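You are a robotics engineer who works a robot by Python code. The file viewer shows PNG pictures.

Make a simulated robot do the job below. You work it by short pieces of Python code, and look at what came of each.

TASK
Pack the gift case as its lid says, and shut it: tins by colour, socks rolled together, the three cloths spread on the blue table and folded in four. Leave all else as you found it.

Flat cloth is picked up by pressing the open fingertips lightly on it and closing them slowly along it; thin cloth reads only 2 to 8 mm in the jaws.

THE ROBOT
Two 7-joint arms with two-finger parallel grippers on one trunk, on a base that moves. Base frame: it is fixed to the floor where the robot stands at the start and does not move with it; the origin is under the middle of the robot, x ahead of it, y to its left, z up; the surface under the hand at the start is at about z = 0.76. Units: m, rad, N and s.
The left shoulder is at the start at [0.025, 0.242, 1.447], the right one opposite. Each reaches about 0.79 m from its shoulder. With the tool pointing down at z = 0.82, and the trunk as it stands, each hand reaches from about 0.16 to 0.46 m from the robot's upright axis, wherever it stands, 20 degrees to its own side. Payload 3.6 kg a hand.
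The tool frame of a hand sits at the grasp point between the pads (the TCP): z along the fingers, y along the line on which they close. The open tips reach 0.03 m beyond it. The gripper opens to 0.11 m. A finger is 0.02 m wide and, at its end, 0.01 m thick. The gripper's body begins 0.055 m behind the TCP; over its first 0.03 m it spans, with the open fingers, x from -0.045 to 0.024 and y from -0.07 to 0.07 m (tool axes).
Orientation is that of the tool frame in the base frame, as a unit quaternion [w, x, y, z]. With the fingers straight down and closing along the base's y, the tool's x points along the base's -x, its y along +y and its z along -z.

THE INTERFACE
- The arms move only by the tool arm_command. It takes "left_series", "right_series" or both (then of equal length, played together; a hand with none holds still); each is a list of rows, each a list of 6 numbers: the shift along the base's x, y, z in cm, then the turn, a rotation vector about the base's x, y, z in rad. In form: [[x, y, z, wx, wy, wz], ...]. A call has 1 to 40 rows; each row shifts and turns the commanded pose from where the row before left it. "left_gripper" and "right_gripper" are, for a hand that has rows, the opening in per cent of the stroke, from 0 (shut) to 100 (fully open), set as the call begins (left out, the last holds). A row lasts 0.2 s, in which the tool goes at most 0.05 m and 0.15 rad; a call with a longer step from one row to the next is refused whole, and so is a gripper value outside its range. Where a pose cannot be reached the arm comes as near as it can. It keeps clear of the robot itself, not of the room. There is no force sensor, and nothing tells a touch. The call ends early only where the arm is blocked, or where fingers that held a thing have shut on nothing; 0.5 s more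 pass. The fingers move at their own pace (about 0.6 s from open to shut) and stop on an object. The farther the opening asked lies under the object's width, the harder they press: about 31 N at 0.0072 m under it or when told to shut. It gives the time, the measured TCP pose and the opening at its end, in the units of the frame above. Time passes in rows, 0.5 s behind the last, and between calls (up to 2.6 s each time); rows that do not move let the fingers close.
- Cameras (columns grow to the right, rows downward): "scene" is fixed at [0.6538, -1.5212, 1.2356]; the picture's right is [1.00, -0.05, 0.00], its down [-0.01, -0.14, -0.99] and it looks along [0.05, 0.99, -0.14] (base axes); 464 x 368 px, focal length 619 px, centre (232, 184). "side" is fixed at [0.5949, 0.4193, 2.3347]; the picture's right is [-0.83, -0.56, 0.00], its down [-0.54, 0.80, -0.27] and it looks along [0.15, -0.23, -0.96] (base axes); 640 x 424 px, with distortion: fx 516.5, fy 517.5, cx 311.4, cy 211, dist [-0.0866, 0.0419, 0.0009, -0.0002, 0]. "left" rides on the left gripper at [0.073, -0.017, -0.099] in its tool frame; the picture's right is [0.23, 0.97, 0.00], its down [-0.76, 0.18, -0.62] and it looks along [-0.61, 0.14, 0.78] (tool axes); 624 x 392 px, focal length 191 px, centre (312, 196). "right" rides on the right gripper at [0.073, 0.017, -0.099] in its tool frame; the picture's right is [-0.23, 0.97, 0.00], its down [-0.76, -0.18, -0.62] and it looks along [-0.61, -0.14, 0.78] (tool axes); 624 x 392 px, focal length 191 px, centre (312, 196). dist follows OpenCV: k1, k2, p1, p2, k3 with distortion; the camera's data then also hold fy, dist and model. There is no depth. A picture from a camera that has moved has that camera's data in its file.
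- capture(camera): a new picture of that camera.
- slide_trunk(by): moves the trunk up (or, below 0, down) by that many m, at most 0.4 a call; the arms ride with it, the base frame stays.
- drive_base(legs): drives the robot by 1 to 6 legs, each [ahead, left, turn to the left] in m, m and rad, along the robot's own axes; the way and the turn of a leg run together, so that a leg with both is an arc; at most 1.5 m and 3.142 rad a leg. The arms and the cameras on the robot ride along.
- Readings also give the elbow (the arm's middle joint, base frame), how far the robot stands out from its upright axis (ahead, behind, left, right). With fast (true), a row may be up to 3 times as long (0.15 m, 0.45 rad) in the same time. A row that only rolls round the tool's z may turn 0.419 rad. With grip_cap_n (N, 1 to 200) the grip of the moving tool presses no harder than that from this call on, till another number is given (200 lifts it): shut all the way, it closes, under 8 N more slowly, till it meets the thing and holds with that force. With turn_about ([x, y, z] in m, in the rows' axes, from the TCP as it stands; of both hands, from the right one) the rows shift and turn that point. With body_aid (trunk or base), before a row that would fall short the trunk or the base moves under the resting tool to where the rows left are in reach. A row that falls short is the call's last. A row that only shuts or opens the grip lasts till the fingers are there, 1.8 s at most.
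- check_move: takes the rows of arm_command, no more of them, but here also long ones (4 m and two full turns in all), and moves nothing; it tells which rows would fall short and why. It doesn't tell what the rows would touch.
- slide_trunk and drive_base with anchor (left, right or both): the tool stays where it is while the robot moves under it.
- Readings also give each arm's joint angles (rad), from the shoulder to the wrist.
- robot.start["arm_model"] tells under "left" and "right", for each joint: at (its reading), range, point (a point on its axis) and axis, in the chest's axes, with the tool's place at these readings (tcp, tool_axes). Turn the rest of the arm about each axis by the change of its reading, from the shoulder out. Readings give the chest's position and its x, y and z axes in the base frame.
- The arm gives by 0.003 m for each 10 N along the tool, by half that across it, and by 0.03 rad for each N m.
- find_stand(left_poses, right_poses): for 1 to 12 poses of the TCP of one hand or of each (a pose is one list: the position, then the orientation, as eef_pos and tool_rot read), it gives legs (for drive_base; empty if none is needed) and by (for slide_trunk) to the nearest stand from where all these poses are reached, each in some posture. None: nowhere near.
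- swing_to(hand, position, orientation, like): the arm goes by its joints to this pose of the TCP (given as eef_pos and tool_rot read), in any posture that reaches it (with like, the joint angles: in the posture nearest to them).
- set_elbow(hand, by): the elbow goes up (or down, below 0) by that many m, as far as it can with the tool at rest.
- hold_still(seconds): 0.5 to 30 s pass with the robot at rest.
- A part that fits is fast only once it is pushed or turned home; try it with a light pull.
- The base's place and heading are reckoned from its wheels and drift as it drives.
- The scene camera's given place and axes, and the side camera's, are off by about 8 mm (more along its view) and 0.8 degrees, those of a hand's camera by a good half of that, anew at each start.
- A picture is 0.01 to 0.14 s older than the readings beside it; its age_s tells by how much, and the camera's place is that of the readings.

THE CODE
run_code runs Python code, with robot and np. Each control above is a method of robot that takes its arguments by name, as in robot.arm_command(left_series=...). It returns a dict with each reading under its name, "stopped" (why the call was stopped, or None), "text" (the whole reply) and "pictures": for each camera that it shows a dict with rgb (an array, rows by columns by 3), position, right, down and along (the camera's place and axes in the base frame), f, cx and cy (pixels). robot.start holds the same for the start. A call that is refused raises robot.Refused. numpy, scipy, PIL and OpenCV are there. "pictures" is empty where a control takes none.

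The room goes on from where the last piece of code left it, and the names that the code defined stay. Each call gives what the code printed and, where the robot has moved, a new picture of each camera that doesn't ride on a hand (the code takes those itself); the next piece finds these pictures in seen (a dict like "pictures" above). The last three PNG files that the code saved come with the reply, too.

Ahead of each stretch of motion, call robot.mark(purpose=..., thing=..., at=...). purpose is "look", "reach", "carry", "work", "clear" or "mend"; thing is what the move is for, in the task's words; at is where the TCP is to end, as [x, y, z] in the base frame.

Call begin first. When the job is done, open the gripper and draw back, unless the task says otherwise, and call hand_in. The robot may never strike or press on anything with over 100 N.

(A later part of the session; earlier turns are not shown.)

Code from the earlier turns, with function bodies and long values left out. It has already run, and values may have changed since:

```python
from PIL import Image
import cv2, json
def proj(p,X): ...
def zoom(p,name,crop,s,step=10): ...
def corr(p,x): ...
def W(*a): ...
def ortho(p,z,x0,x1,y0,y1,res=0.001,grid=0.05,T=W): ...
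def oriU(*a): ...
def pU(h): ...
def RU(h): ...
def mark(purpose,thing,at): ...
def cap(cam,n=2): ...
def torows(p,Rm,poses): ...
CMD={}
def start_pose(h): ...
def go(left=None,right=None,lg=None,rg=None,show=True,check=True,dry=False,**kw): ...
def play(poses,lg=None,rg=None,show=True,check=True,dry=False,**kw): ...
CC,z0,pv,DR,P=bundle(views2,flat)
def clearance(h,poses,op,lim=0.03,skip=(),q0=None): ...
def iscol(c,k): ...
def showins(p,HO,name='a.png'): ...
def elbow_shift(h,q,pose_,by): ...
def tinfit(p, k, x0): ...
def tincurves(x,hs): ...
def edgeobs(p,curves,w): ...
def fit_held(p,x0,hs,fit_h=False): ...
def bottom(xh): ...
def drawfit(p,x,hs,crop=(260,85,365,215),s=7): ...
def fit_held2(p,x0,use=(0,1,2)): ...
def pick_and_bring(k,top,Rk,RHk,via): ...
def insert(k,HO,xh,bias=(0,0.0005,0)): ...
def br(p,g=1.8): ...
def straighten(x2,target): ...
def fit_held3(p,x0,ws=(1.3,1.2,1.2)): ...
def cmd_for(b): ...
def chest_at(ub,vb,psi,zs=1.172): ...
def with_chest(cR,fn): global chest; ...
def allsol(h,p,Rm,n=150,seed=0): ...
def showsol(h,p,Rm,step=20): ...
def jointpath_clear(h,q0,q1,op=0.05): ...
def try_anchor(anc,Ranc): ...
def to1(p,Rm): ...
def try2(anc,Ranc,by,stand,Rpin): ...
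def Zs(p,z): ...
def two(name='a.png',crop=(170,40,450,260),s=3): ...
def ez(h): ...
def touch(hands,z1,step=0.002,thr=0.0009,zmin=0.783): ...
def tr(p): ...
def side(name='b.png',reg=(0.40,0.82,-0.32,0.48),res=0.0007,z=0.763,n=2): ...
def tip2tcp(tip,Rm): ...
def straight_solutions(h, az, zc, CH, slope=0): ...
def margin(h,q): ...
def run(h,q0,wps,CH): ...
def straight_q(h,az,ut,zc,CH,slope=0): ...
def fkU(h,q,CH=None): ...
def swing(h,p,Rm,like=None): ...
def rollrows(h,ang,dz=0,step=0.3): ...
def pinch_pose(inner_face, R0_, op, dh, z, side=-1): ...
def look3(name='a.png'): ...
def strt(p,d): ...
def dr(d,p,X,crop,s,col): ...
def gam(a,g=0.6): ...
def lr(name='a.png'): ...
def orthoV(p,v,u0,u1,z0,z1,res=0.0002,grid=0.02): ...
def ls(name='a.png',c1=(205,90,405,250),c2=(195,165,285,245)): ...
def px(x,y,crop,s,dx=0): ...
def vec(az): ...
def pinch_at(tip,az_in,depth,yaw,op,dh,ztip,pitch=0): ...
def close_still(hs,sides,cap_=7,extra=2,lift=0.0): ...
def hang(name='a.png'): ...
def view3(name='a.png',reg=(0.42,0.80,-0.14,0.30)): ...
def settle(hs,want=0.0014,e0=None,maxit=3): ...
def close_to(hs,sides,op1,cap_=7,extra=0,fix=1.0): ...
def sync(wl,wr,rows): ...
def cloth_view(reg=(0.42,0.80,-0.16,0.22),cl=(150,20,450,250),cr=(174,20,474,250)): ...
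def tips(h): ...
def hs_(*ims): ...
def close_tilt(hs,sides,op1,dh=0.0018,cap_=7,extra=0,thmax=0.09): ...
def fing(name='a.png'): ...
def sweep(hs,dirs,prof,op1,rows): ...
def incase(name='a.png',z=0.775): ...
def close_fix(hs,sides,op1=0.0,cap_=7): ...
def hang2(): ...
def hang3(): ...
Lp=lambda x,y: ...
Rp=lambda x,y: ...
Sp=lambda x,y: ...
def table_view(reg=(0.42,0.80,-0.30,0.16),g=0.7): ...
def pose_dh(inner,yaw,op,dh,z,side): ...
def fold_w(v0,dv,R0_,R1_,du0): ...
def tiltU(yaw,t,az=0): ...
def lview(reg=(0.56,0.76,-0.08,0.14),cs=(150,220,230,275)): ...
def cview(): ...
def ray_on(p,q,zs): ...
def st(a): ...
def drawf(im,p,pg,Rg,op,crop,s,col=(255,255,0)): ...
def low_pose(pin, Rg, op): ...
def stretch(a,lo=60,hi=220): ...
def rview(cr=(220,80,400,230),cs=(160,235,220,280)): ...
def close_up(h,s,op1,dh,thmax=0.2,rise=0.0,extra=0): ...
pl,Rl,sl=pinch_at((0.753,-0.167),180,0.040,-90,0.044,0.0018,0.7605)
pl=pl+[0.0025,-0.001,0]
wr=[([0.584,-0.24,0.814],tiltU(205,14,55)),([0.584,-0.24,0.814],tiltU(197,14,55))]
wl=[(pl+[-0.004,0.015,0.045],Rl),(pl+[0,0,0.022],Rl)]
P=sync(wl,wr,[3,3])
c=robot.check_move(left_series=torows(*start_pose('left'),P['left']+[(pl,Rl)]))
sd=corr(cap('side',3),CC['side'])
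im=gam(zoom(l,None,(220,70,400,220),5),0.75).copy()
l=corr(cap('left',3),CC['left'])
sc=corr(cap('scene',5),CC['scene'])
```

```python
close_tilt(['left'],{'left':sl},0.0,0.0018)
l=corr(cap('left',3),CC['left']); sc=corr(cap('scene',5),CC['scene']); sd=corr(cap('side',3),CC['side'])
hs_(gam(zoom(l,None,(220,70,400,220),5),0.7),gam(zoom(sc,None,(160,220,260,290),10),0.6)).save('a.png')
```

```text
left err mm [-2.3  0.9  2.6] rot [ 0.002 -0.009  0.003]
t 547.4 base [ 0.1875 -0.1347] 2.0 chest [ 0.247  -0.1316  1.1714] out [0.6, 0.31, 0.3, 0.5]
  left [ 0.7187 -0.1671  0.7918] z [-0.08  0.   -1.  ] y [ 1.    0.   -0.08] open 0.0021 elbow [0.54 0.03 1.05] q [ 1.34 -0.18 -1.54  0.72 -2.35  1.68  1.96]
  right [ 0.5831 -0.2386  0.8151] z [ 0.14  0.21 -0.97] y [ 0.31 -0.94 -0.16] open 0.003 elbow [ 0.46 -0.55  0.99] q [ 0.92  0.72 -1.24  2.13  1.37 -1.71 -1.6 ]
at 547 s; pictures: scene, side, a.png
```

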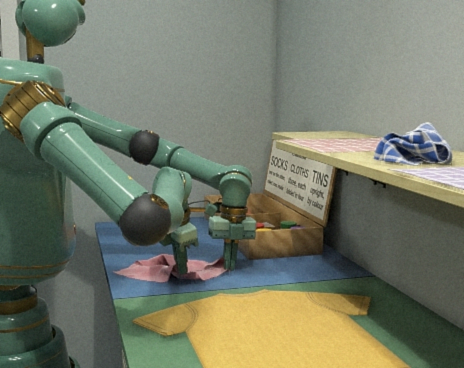

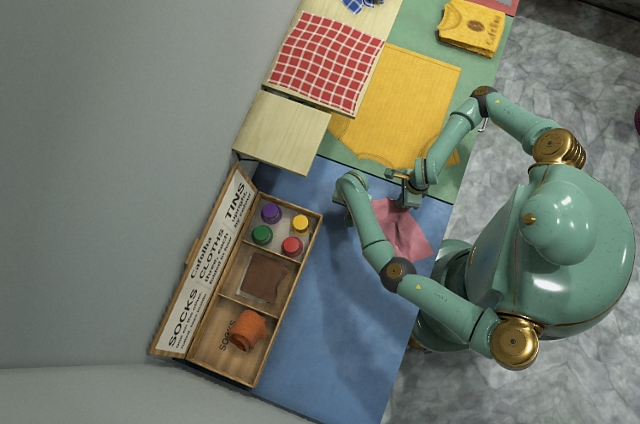

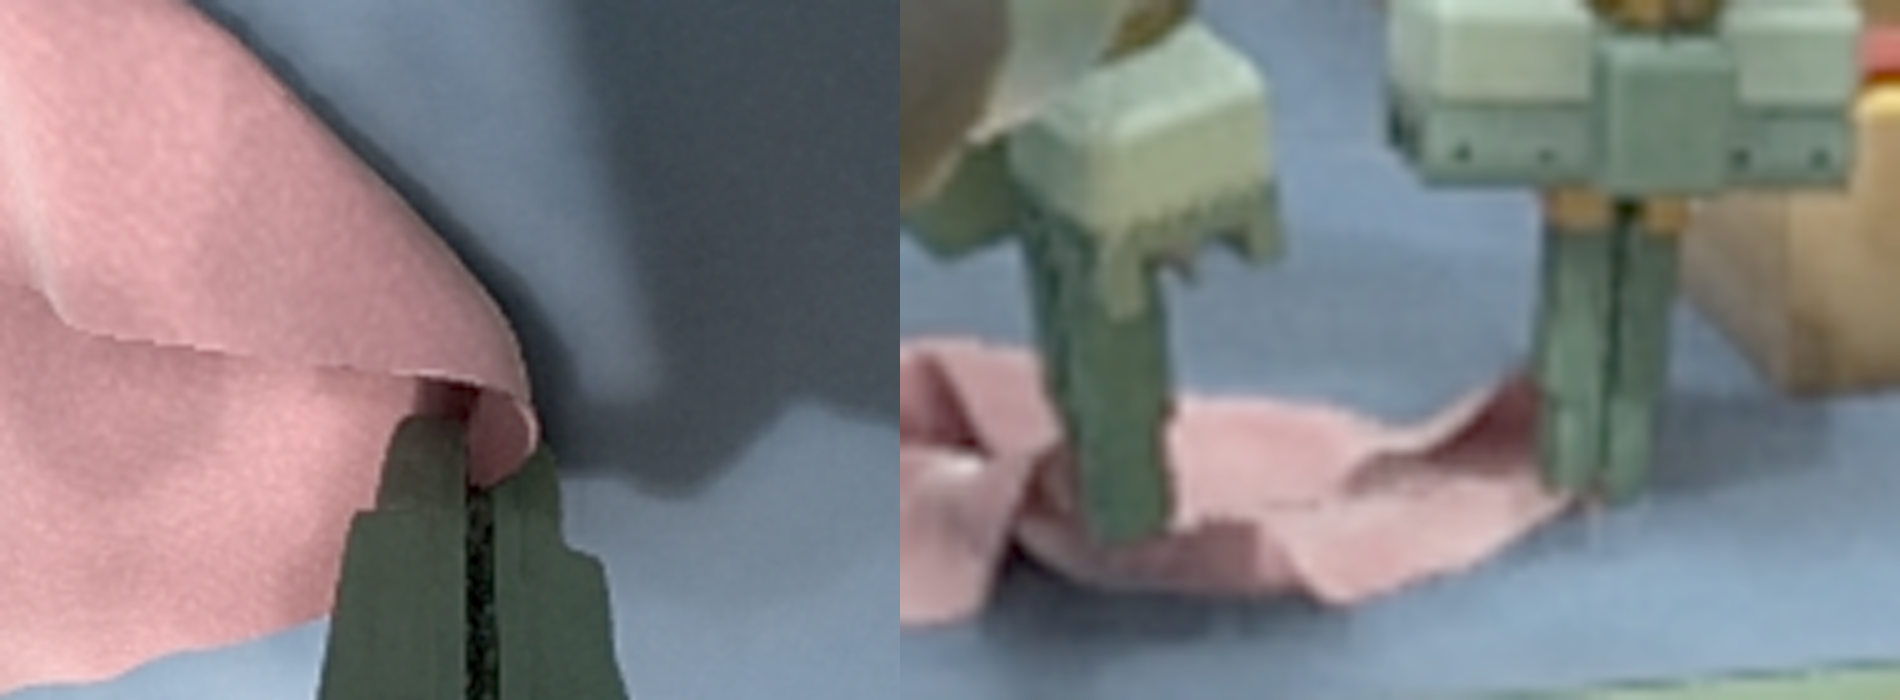

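```python
from scipy.spatial import cKDTree
def hand_pts(h):
    g=lambda a,b,c:np.array(np.meshgrid(a,b,c)).reshape(3,-1).T
    L=np.linspace; sy=0.017 if h=='right' else -0.017
    A=[g(L(-.024,.024,5),L(-.058,.058,11),L(-.10,-.055,5)),g(L(-.046,-.024,3),L(-.018,.018,4),L(-.095,-.055,4)),g(L(.062,.099,4),L(sy-.016,sy+.016,4),L(-.128,-.09,4)),g(L(.02,.07,5),L(sy-.008,sy+.008,2),[-.125])]
    t=L(0,2*np.pi,20); A.append(np.array([[r*np.cos(a),r*np.sin(a),z] for z,r in[(-.11,.033),(-.13,.04),(-.16,.048),(-.19,.052),(-.22,.05)] for a in t]))
    return np.vstack(A)
HP={h:hand_pts(h) for h in('left','right')}
def gaps(P):
    return [round(float(cKDTree(a[0]+HP['left']@a[1].T).query(b[0]+HP['right']@b[1].T)[0].min()),3) for a,b in zip(P['left'],P['right'])]
wl=[([0.718,-0.155,0.822],oriU(-92,0,0)),([0.716,-0.085,0.90],oriU(-94,0,0)),([0.728,0.01,0.99],oriU(-93,0,0)),([0.74,0.058,1.05],oriU(-90,0,0))]
wr=[([0.586,-0.240,0.83],tiltU(197,13,55)),([0.615,-0.212,0.90],tiltU(205,8,60)),([0.688,-0.154,0.99],tiltU(230,2,70)),([0.74,-0.115,1.05],oriU(252,0,0))]
P=sync(wl,wr,[3,5,6,5])
print([round(float(np.linalg.norm(a[0]+a[1][:,2]*0.03-b[0]-b[1][:,2]*0.03)),3) for a,b in zip(P['left'],P['right'])])
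print(gaps(P))
play(P,dry=True)
for h in P: c=clearance(h,P[h],0.002)
```

```text
[0.149, 0.15, 0.151, 0.151, 0.152, 0.153, 0.155, 0.158, 0.158, 0.158, 0.159, 0.161, 0.164, 0.168, 0.168, 0.169, 0.17, 0.171, 0.173]
[0.049, 0.05, 0.046, 0.044, 0.044, 0.046, 0.049, 0.053, 0.051, 0.049, 0.047, 0.046, 0.045, 0.046, 0.043, 0.04, 0.039, 0.037, 0.036]
CHECK 19 rows: every row is in reach
Traceback (most recent call last):
  File "code238", line 18, in <module>
    for h in P: c=clearance(h,P[h],0.002)
                  ~~~~~~~~~^^^^^^^^^^^^^^
  File "code24", line 9, in clearance
    o=predict(h,poses,q0); hp_=hand_pts(op,h); best={}
                               ~~~~~~~~^^^^^^
TypeError: hand_pts() takes 1 positional argument but 2 were given
at 547 s; pictures: scene, side
```

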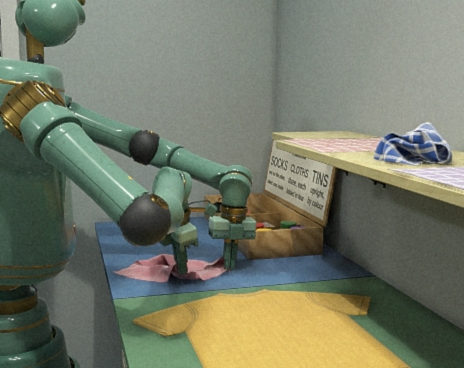

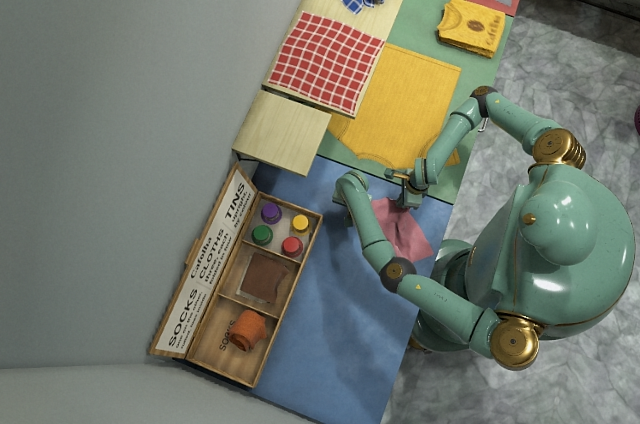

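```python
import linecache,re
src=None
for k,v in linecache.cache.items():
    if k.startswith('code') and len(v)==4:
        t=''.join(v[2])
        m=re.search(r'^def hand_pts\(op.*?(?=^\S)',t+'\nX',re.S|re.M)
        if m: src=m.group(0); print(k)
print(src)
if src: exec(src)
for h in P: c=clearance(h,P[h],0.002)
```

```text
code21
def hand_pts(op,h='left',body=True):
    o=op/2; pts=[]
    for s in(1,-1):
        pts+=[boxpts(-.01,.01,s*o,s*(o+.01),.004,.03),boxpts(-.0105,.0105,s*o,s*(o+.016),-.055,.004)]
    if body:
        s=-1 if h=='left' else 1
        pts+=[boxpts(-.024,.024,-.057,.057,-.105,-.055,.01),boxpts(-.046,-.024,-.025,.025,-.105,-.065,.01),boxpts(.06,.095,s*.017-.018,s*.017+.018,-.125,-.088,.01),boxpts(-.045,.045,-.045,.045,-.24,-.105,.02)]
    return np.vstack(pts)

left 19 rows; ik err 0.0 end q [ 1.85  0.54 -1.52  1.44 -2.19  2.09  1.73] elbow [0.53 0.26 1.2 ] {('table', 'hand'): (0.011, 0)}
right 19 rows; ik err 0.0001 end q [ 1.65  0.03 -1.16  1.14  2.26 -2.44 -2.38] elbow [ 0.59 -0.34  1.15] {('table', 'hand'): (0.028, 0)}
at 547 s; pictures: none, as the robot has not moved
```

```python
mark('work','pink cloth',[0.74,-0.03,1.05])
play(P,lg=0.0,rg=0.0,grip_cap_n=10)
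_=cap('scene',3)
```

```text
left err mm [-2.   1.2 -0.2] rot [ 0.004 -0.002  0.   ]
right err mm [0.  1.6 0.5] rot [0.005 0.003 0.   ]
t 551.7 base [ 0.1876 -0.1347] 2.0 chest [ 0.2478 -0.1314  1.1713] out [0.62, 0.31, 0.45, 0.31]
  left [0.738  0.0592 1.0498] z [ 0.  0. -1.] y [1. 0. 0.] open 0.0021 elbow [0.53 0.26 1.2 ] q [ 1.86  0.55 -1.53  1.46 -2.18  2.08  1.74]
  right [ 0.74   -0.1134  1.0505] z [-0.    0.01 -1.  ] y [ 0.95 -0.31 -0.  ] open 0.0027 elbow [ 0.59 -0.35  1.16] q [ 1.66  0.03 -1.17  1.14  2.26 -2.43 -2.38]
at 553 s; pictures: scene, side
```

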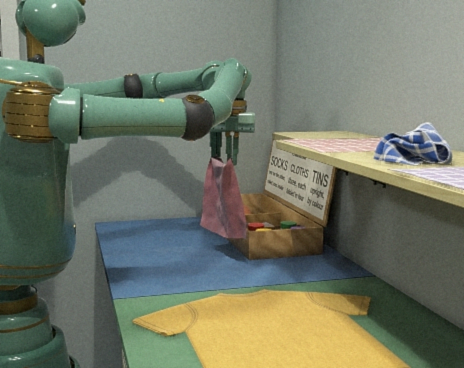

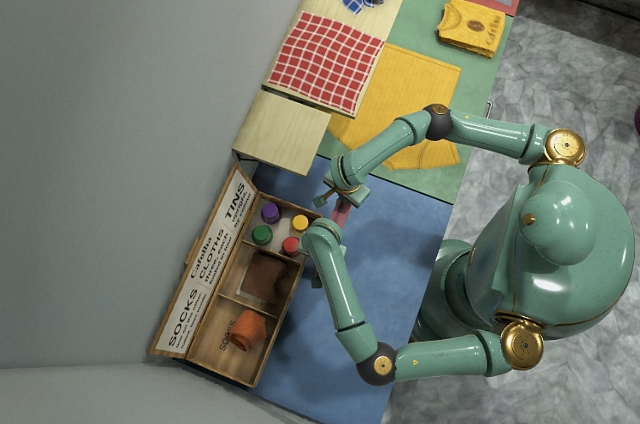

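```python
sd=corr(cap('side',3),CC['side']); sc=corr(cap('scene',4),CC['scene']); r_=corr(cap('right',2),CC['right']); l=corr(cap('left',2),CC['left'])
hs_(gam(zoom(sc,None,(180,130,280,280),6),0.7),gam(zoom(sd,None,(290,180,380,300),7),0.7)).save('b.png')
hs_(gam(zoom(l,None,(190,20,430,250),4),0.7),gam(zoom(r_,None,(190,20,430,250),4),0.7)).save('a.png')
```

```text
at 554 s; pictures: b.png, a.png
```

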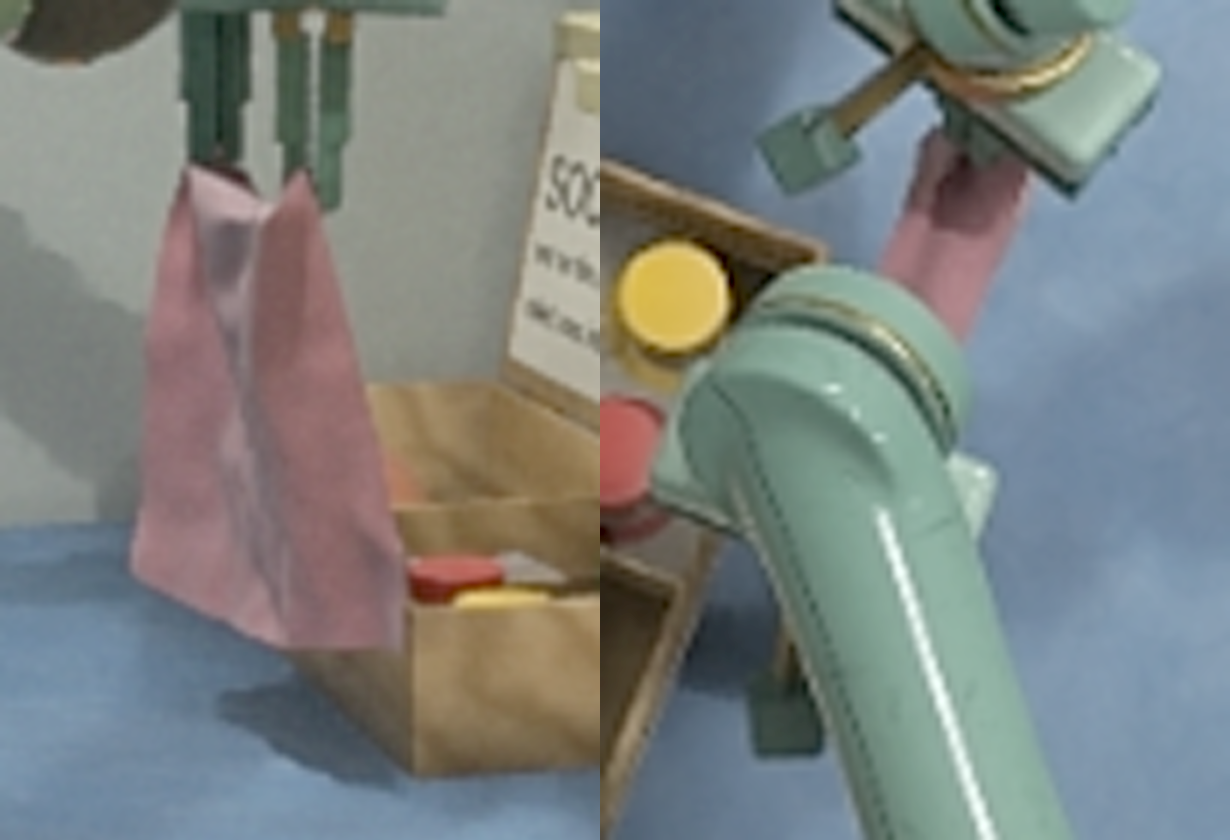

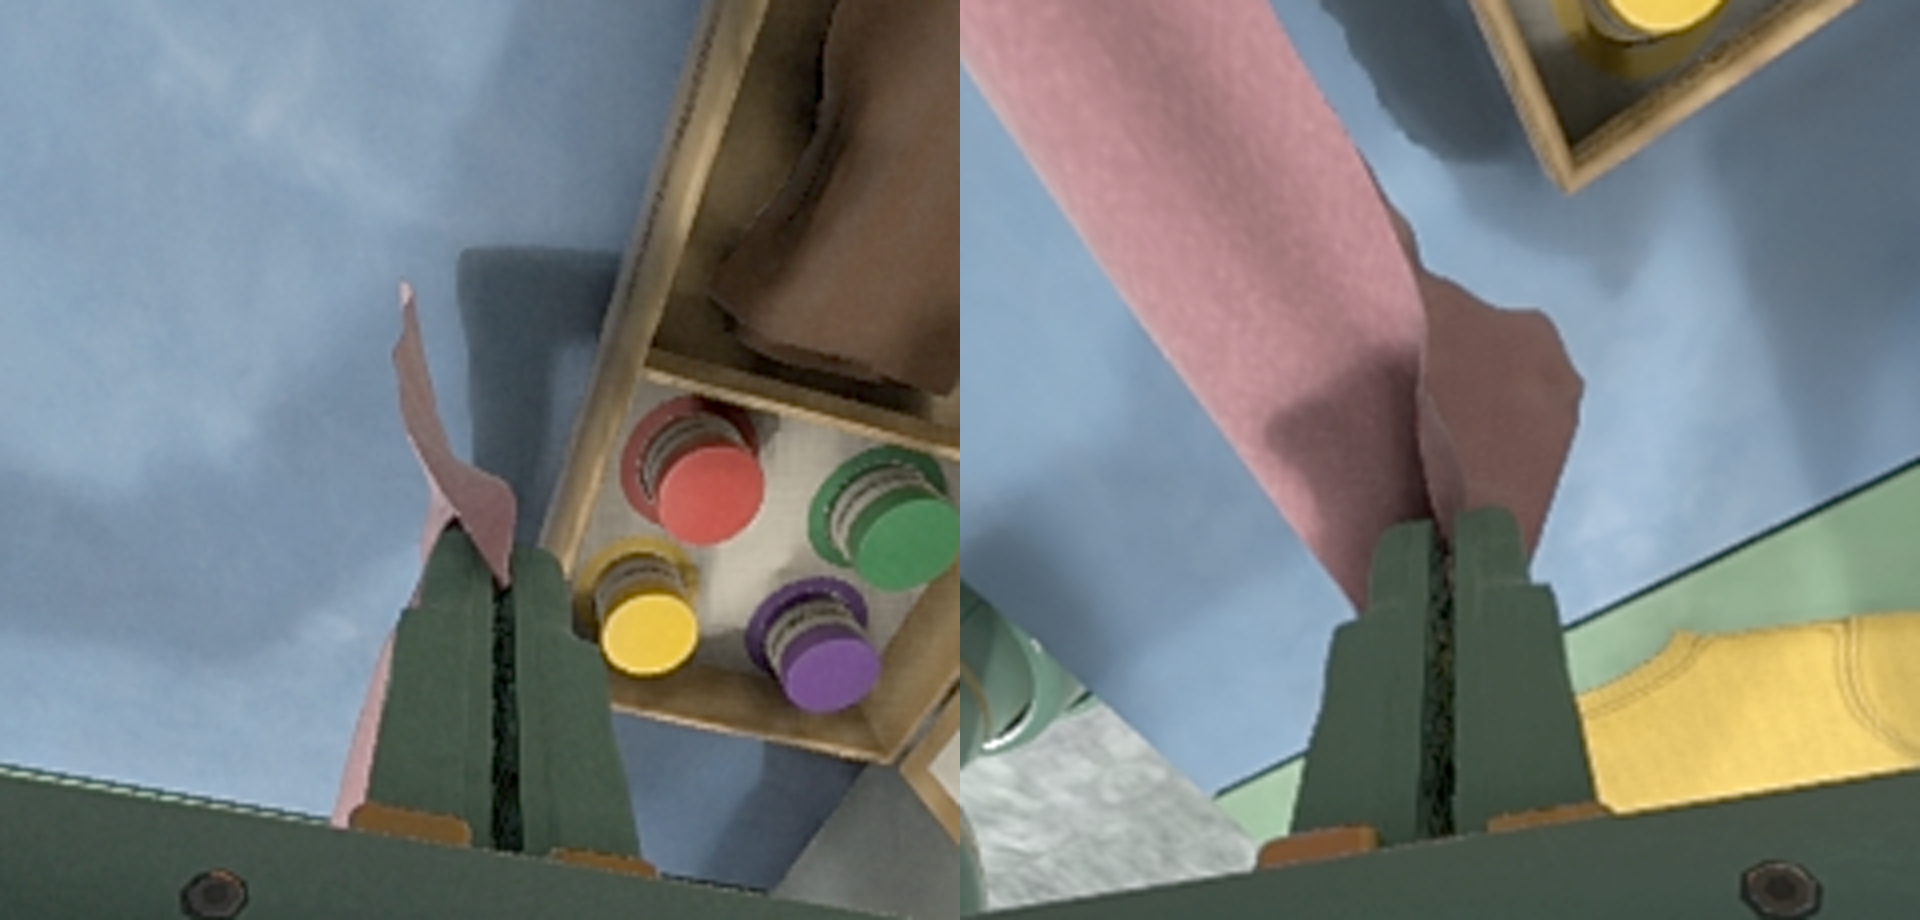

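```python
wl=[([0.738,0.059,1.003],oriU(-90,0,0)),([0.635,0.060,0.892],oriU(-90,0,0)),([0.542,0.061,0.813],oriU(-90,0,0)),([0.516,0.061,0.801],oriU(-90,0,0))]
wr=[([0.738,-0.117,1.003],oriU(256,0,0)),([0.635,-0.119,0.892],oriU(260,0,0)),([0.542,-0.119,0.813],oriU(262,0,0)),([0.516,-0.119,0.801],oriU(262,0,0))]
P=sync(wl,wr,[2,7,6,3]); print(min(gaps(P)))
c=clearance('left',P['left'],0.002); assert max(x[2][3][1] for x in c)<0.40
play(P)
l,r_,sd=cloth_view(reg=(0.42,0.80,-0.22,0.16))
```

```text
0.035
left 18 rows; ik err 0.0 end q [ 1.21  0.86 -1.67  2.23 -2.66  1.69  2.46] elbow [0.45 0.33 1.05] {('table', 'hand'): (0.012, 17)}
left err mm [-3.3  0.7 -0.2] rot [-0.003 -0.003  0.002]
right err mm [-0.9  2.5  0.3] rot [ 0.011  0.005 -0.   ]
t 557.6 base [ 0.1876 -0.1346] 2.0 chest [ 0.2474 -0.1314  1.1716] out [0.39, 0.31, 0.52, 0.34]
  left [0.5127 0.0617 0.8008] z [ 0. -0. -1.] y [1. 0. 0.] open 0.0021 elbow [0.44 0.34 1.05] q [ 1.19  0.87 -1.66  2.25 -2.68  1.7   2.46]
  right [ 0.5151 -0.1165  0.8013] z [-0.01  0.01 -1.  ] y [ 0.99 -0.14 -0.01] open 0.0027 elbow [ 0.5  -0.4   0.95] q [ 0.94  0.22 -1.4   1.92  1.62 -2.22 -2.2 ]
at 558 s; pictures: scene, side, b.png, a.png
```

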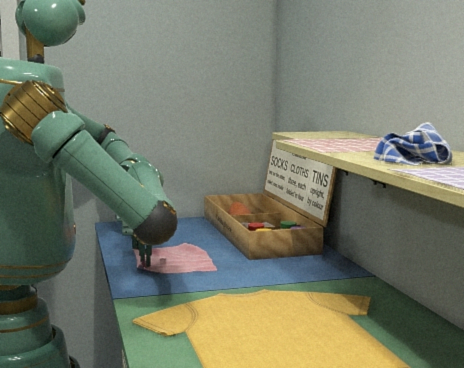

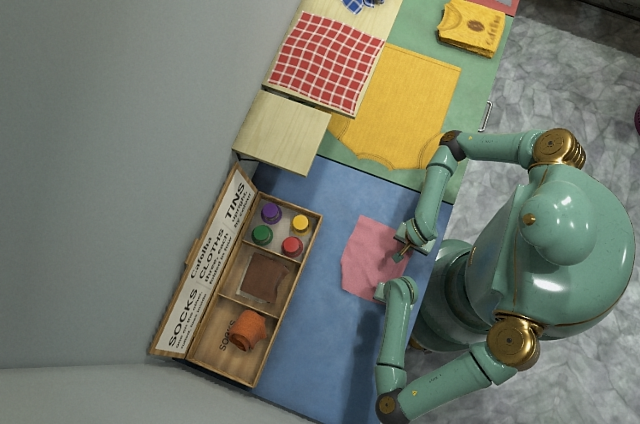

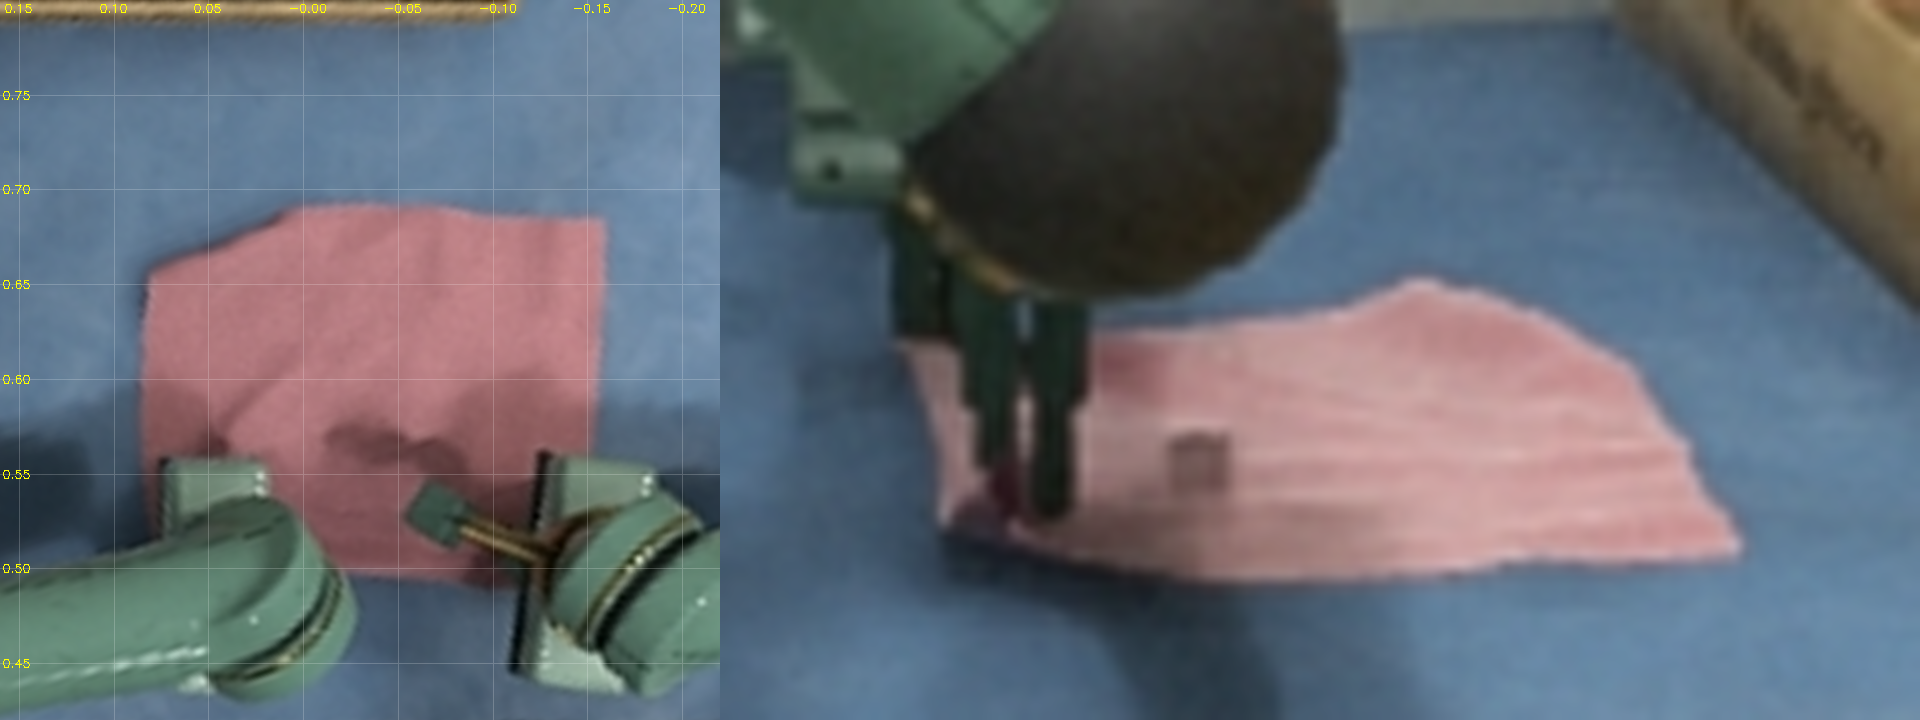

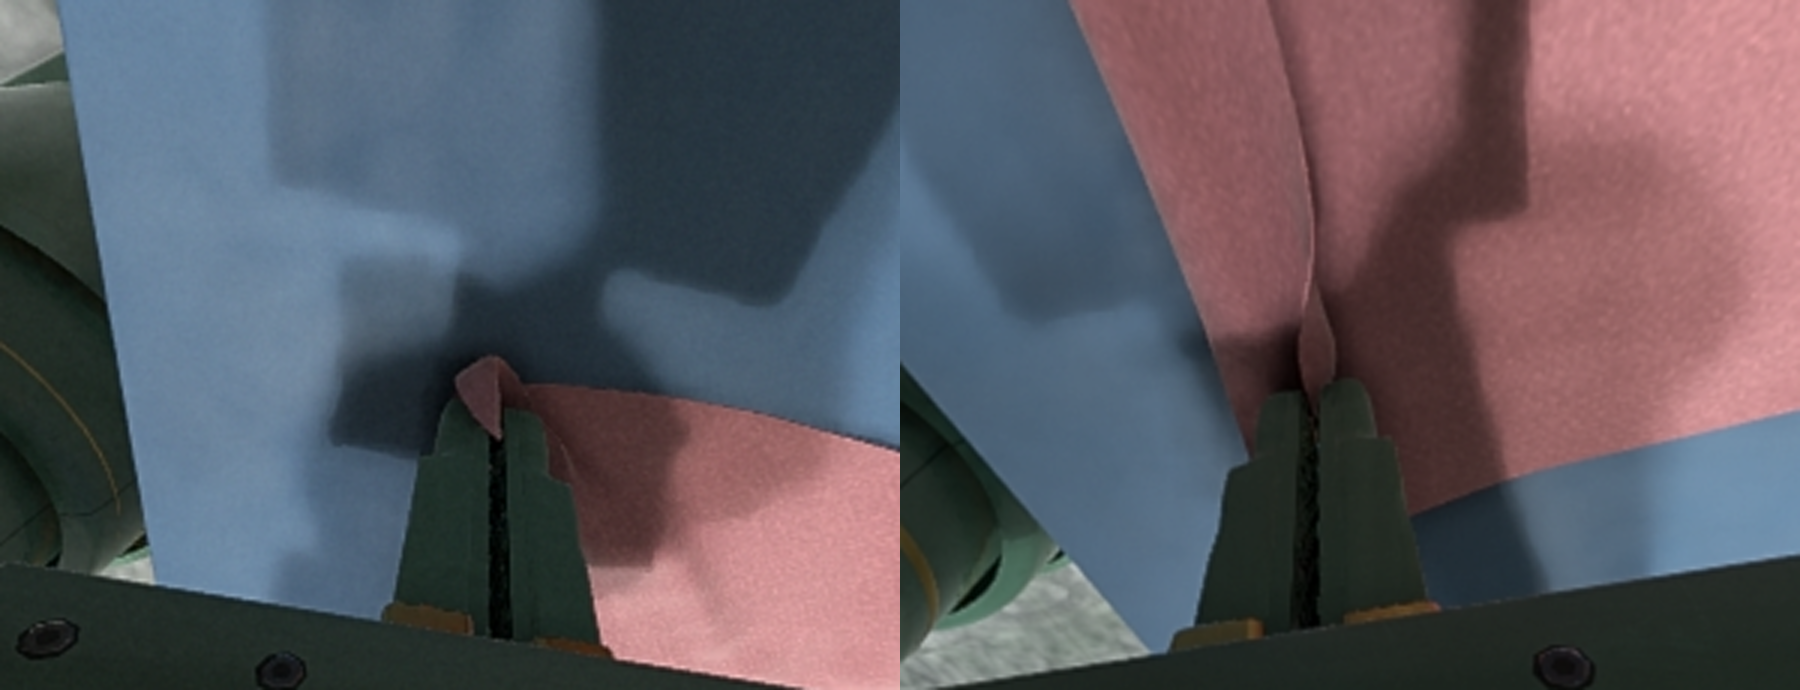

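```python
mark('mend','pink cloth',[0.762,-0.03,1.015])
wl=[([0.56,0.061,0.85],oriU(-90,0,0)),([0.66,0.060,0.965],oriU(-90,0,0)),([0.725,0.060,1.012],oriU(-90,0,0)),([0.762,0.060,1.015],oriU(-90,0,0))]
wr=[([0.56,-0.119,0.85],oriU(262,0,0)),([0.66,-0.119,0.965],oriU(262,0,0)),([0.725,-0.119,1.012],oriU(262,0,0)),([0.762,-0.119,1.015],oriU(262,0,0))]
P=sync(wl,wr,[3,5,4,4]); print(min(gaps(P)))
for h in P: c=clearance(h,P[h],0.002)
play(P)
_=cap('scene',6)
```

```text
0.036
left 16 rows; ik err 0.0 end q [ 1.78  0.5  -1.53  1.33 -2.21  2.01  1.7 ] elbow [0.54 0.25 1.18] {('table', 'hand'): (0.028, 0)}
right 16 rows; ik err 0.0 end q [ 1.54 -0.02 -1.05  1.04  2.06 -2.45 -2.67] elbow [ 0.58 -0.33  1.12] {('table', 'hand'): (0.028, 0), ('shelf', 'hand'): (0.023, 15)}
left err mm [-2.7  1.6 -0.6] rot [-0.    -0.003  0.   ]
right err mm [-0.2  2.2 -0.4] rot [ 0.005  0.006 -0.002]
t 561.3 base [ 0.1876 -0.1346] 2.0 chest [ 0.2477 -0.1314  1.1716] out [0.63, 0.31, 0.44, 0.3]
  left [0.7593 0.0616 1.0144] z [ 0. -0. -1.] y [1. 0. 0.] open 0.0021 elbow [0.54 0.25 1.18] q [ 1.77  0.52 -1.52  1.36 -2.23  2.03  1.7 ]
  right [ 0.7618 -0.1168  1.0146] z [-0.01  0.01 -1.  ] y [ 0.99 -0.14 -0.01] open 0.0027 elbow [ 0.58 -0.33  1.12] q [ 1.54 -0.02 -1.04  1.03  2.06 -2.45 -2.66]
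at 563 s; pictures: scene, side
```

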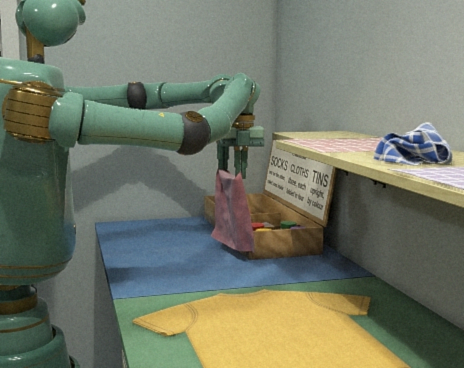

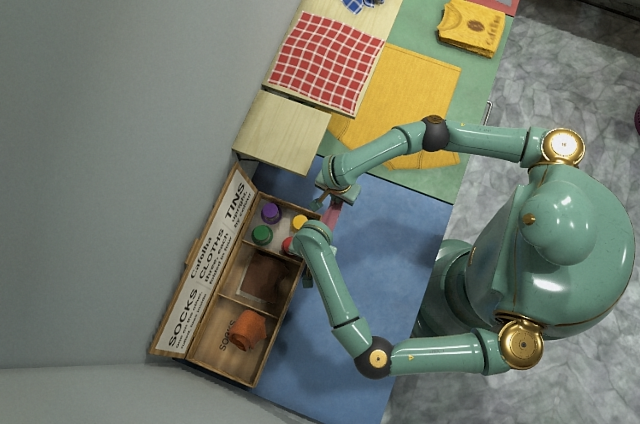

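```python
sd=corr(cap('side',3),CC['side']); sc=corr(cap('scene',5),CC['scene']); r_=corr(cap('right',2),CC['right']); l=corr(cap('left',2),CC['left'])
cS=(185,150,275,275)
im=gam(zoom(sc,None,cS,8),0.7).copy()
for v,col in((0.09,(0,255,255)),(-0.15,(255,255,0))):
    for z in(0.76,0.78,0.80):
        X=np.array([[u,v,z] for u in(0.70,0.72,0.74,0.76,0.78,0.80)]); uv=(proj(sc,W(X))-cS[:2])*8
        for w in uv: cv2.circle(im,tuple(int(t) for t in w),3,col,-1)
for h in('left','right'):
    w=(proj(sc,W((pU(h)+RU(h)[:,2]*0.03)[None]))[0]-cS[:2])*8; cv2.circle(im,tuple(int(t) for t in w),5,(255,0,0),2)
Image.fromarray(im).save('b.png')
hs_(gam(zoom(l,None,(190,20,430,250),4),0.7),gam(zoom(r_,None,(190,20,430,250),4),0.7)).save('a.png')
```

```text
at 563 s; pictures: b.png, a.png
```

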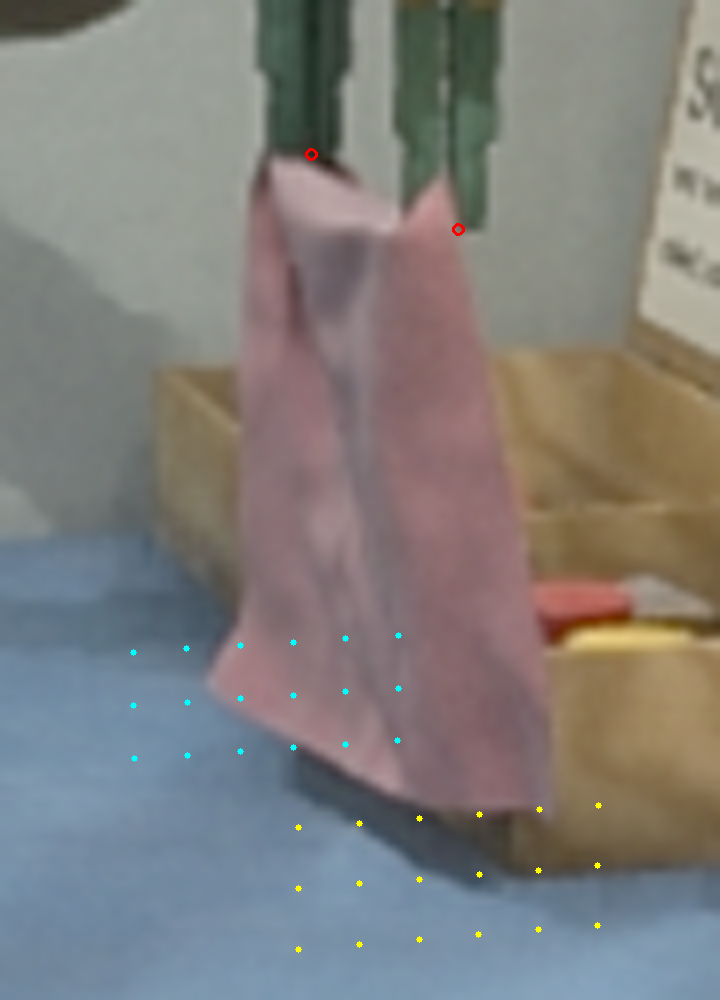

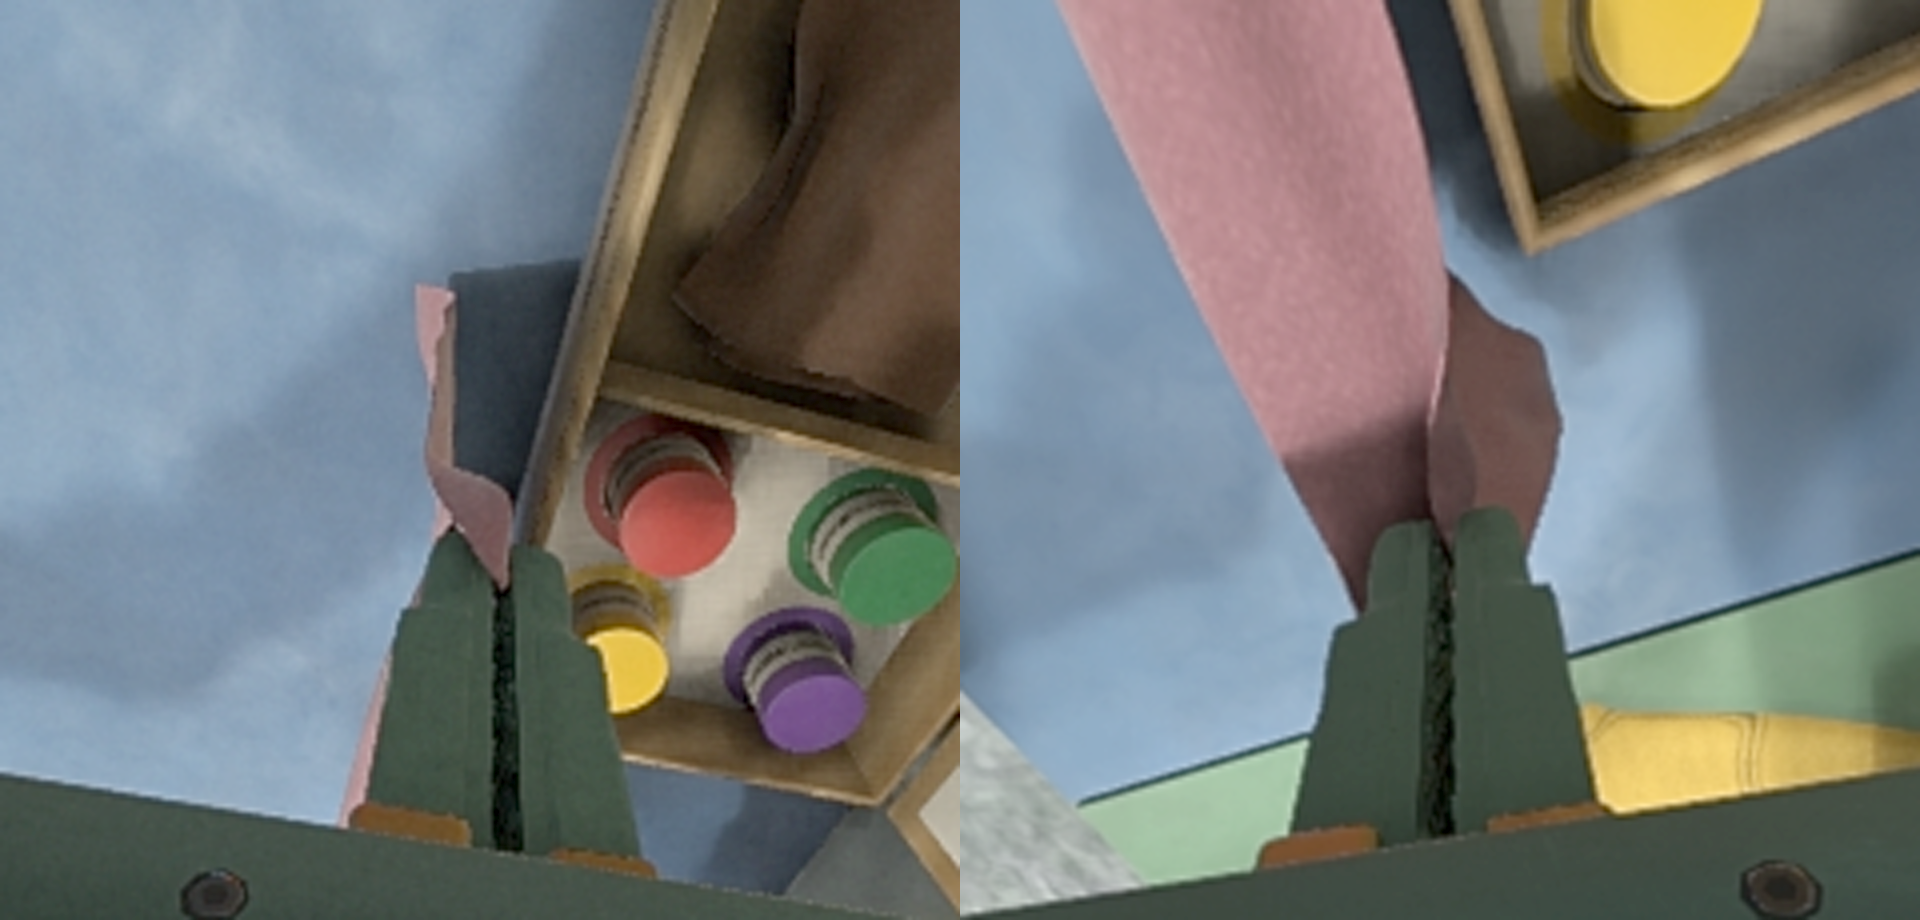

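```python
wl=[([0.756,0.056,1.013],oriU(-90,0,0)),([0.740,0.055,0.994],oriU(-90,0,0)),([0.688,0.055,0.972],oriU(-90,0,0))]
wr=[([0.737,-0.110,0.951],oriU(248,0,0)),([0.702,-0.107,0.927],oriU(240,0,0)),([0.652,-0.108,0.907],oriU(240,0,0))]
P=sync(wl,wr,[4,3,4]); print(gaps(P))
print([round(float(np.linalg.norm(a[0]-b[0])),3) for a,b in zip(P['left'],P['right'])])
play(P,dry=True)
```

```text
[0.033, 0.031, 0.03, 0.029, 0.029, 0.03, 0.032, 0.032, 0.032, 0.032, 0.032]
[0.176, 0.176, 0.176, 0.178, 0.178, 0.179, 0.179, 0.179, 0.179, 0.179, 0.179]
CHECK 11 rows: every row is in reach
at 563 s; pictures: scene, side
```

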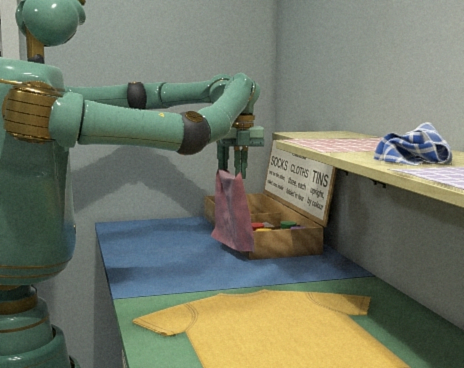

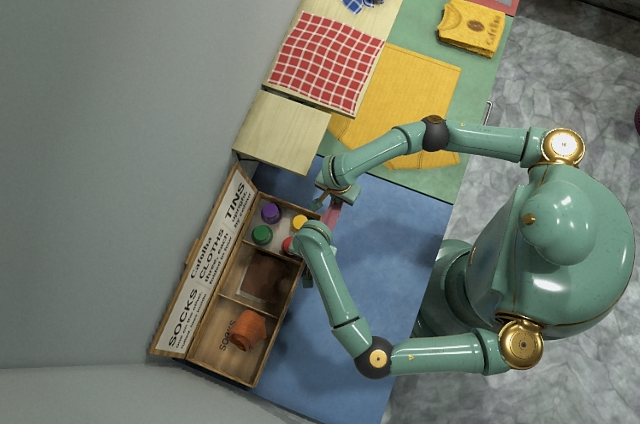

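```python
mark('work','pink cloth',[0.525,-0.03,0.80])
play(P)
def hview(cS=(165,170,265,280)):
    sd=corr(cap('side',3),CC['side']); sc=corr(cap('scene',5),CC['scene']); r_=corr(cap('right',2),CC['right']); l=corr(cap('left',2),CC['left'])
    hs_(gam(zoom(sc,None,cS,8),0.7),gam(ortho(sd,0.762,0.5,0.82,-0.22,0.16,res=0.0004),0.7)).save('b.png')
    hs_(gam(zoom(l,None,(190,20,430,250),4),0.7),gam(zoom(r_,None,(190,0,490,230),3),0.7)).save('a.png'); return l,r_,sd,sc
l,r_,sd,sc=hview()
```

```text
left err mm [-2.4  1.7 -0.7] rot [ 0.001 -0.004  0.   ]
right err mm [0.1 2.5 0.4] rot [0.006 0.001 0.   ]
t 565.7 base [ 0.1876 -0.1346] 2.0 chest [ 0.2476 -0.1313  1.1716] out [0.56, 0.31, 0.48, 0.32]
  left [0.6856 0.0567 0.9713] z [ 0.  0. -1.] y [1. 0. 0.] open 0.0021 elbow [0.51 0.29 1.15] q [ 1.65  0.67 -1.48  1.75 -2.28  1.98  1.96]
  right [ 0.6521 -0.1055  0.9074] z [-0.    0.01 -1.  ] y [ 0.87 -0.5  -0.  ] open 0.0027 elbow [ 0.56 -0.38  1.05] q [ 1.3   0.14 -1.26  1.57  1.94 -2.24 -2.04]
at 566 s; pictures: scene, side, b.png, a.png
```

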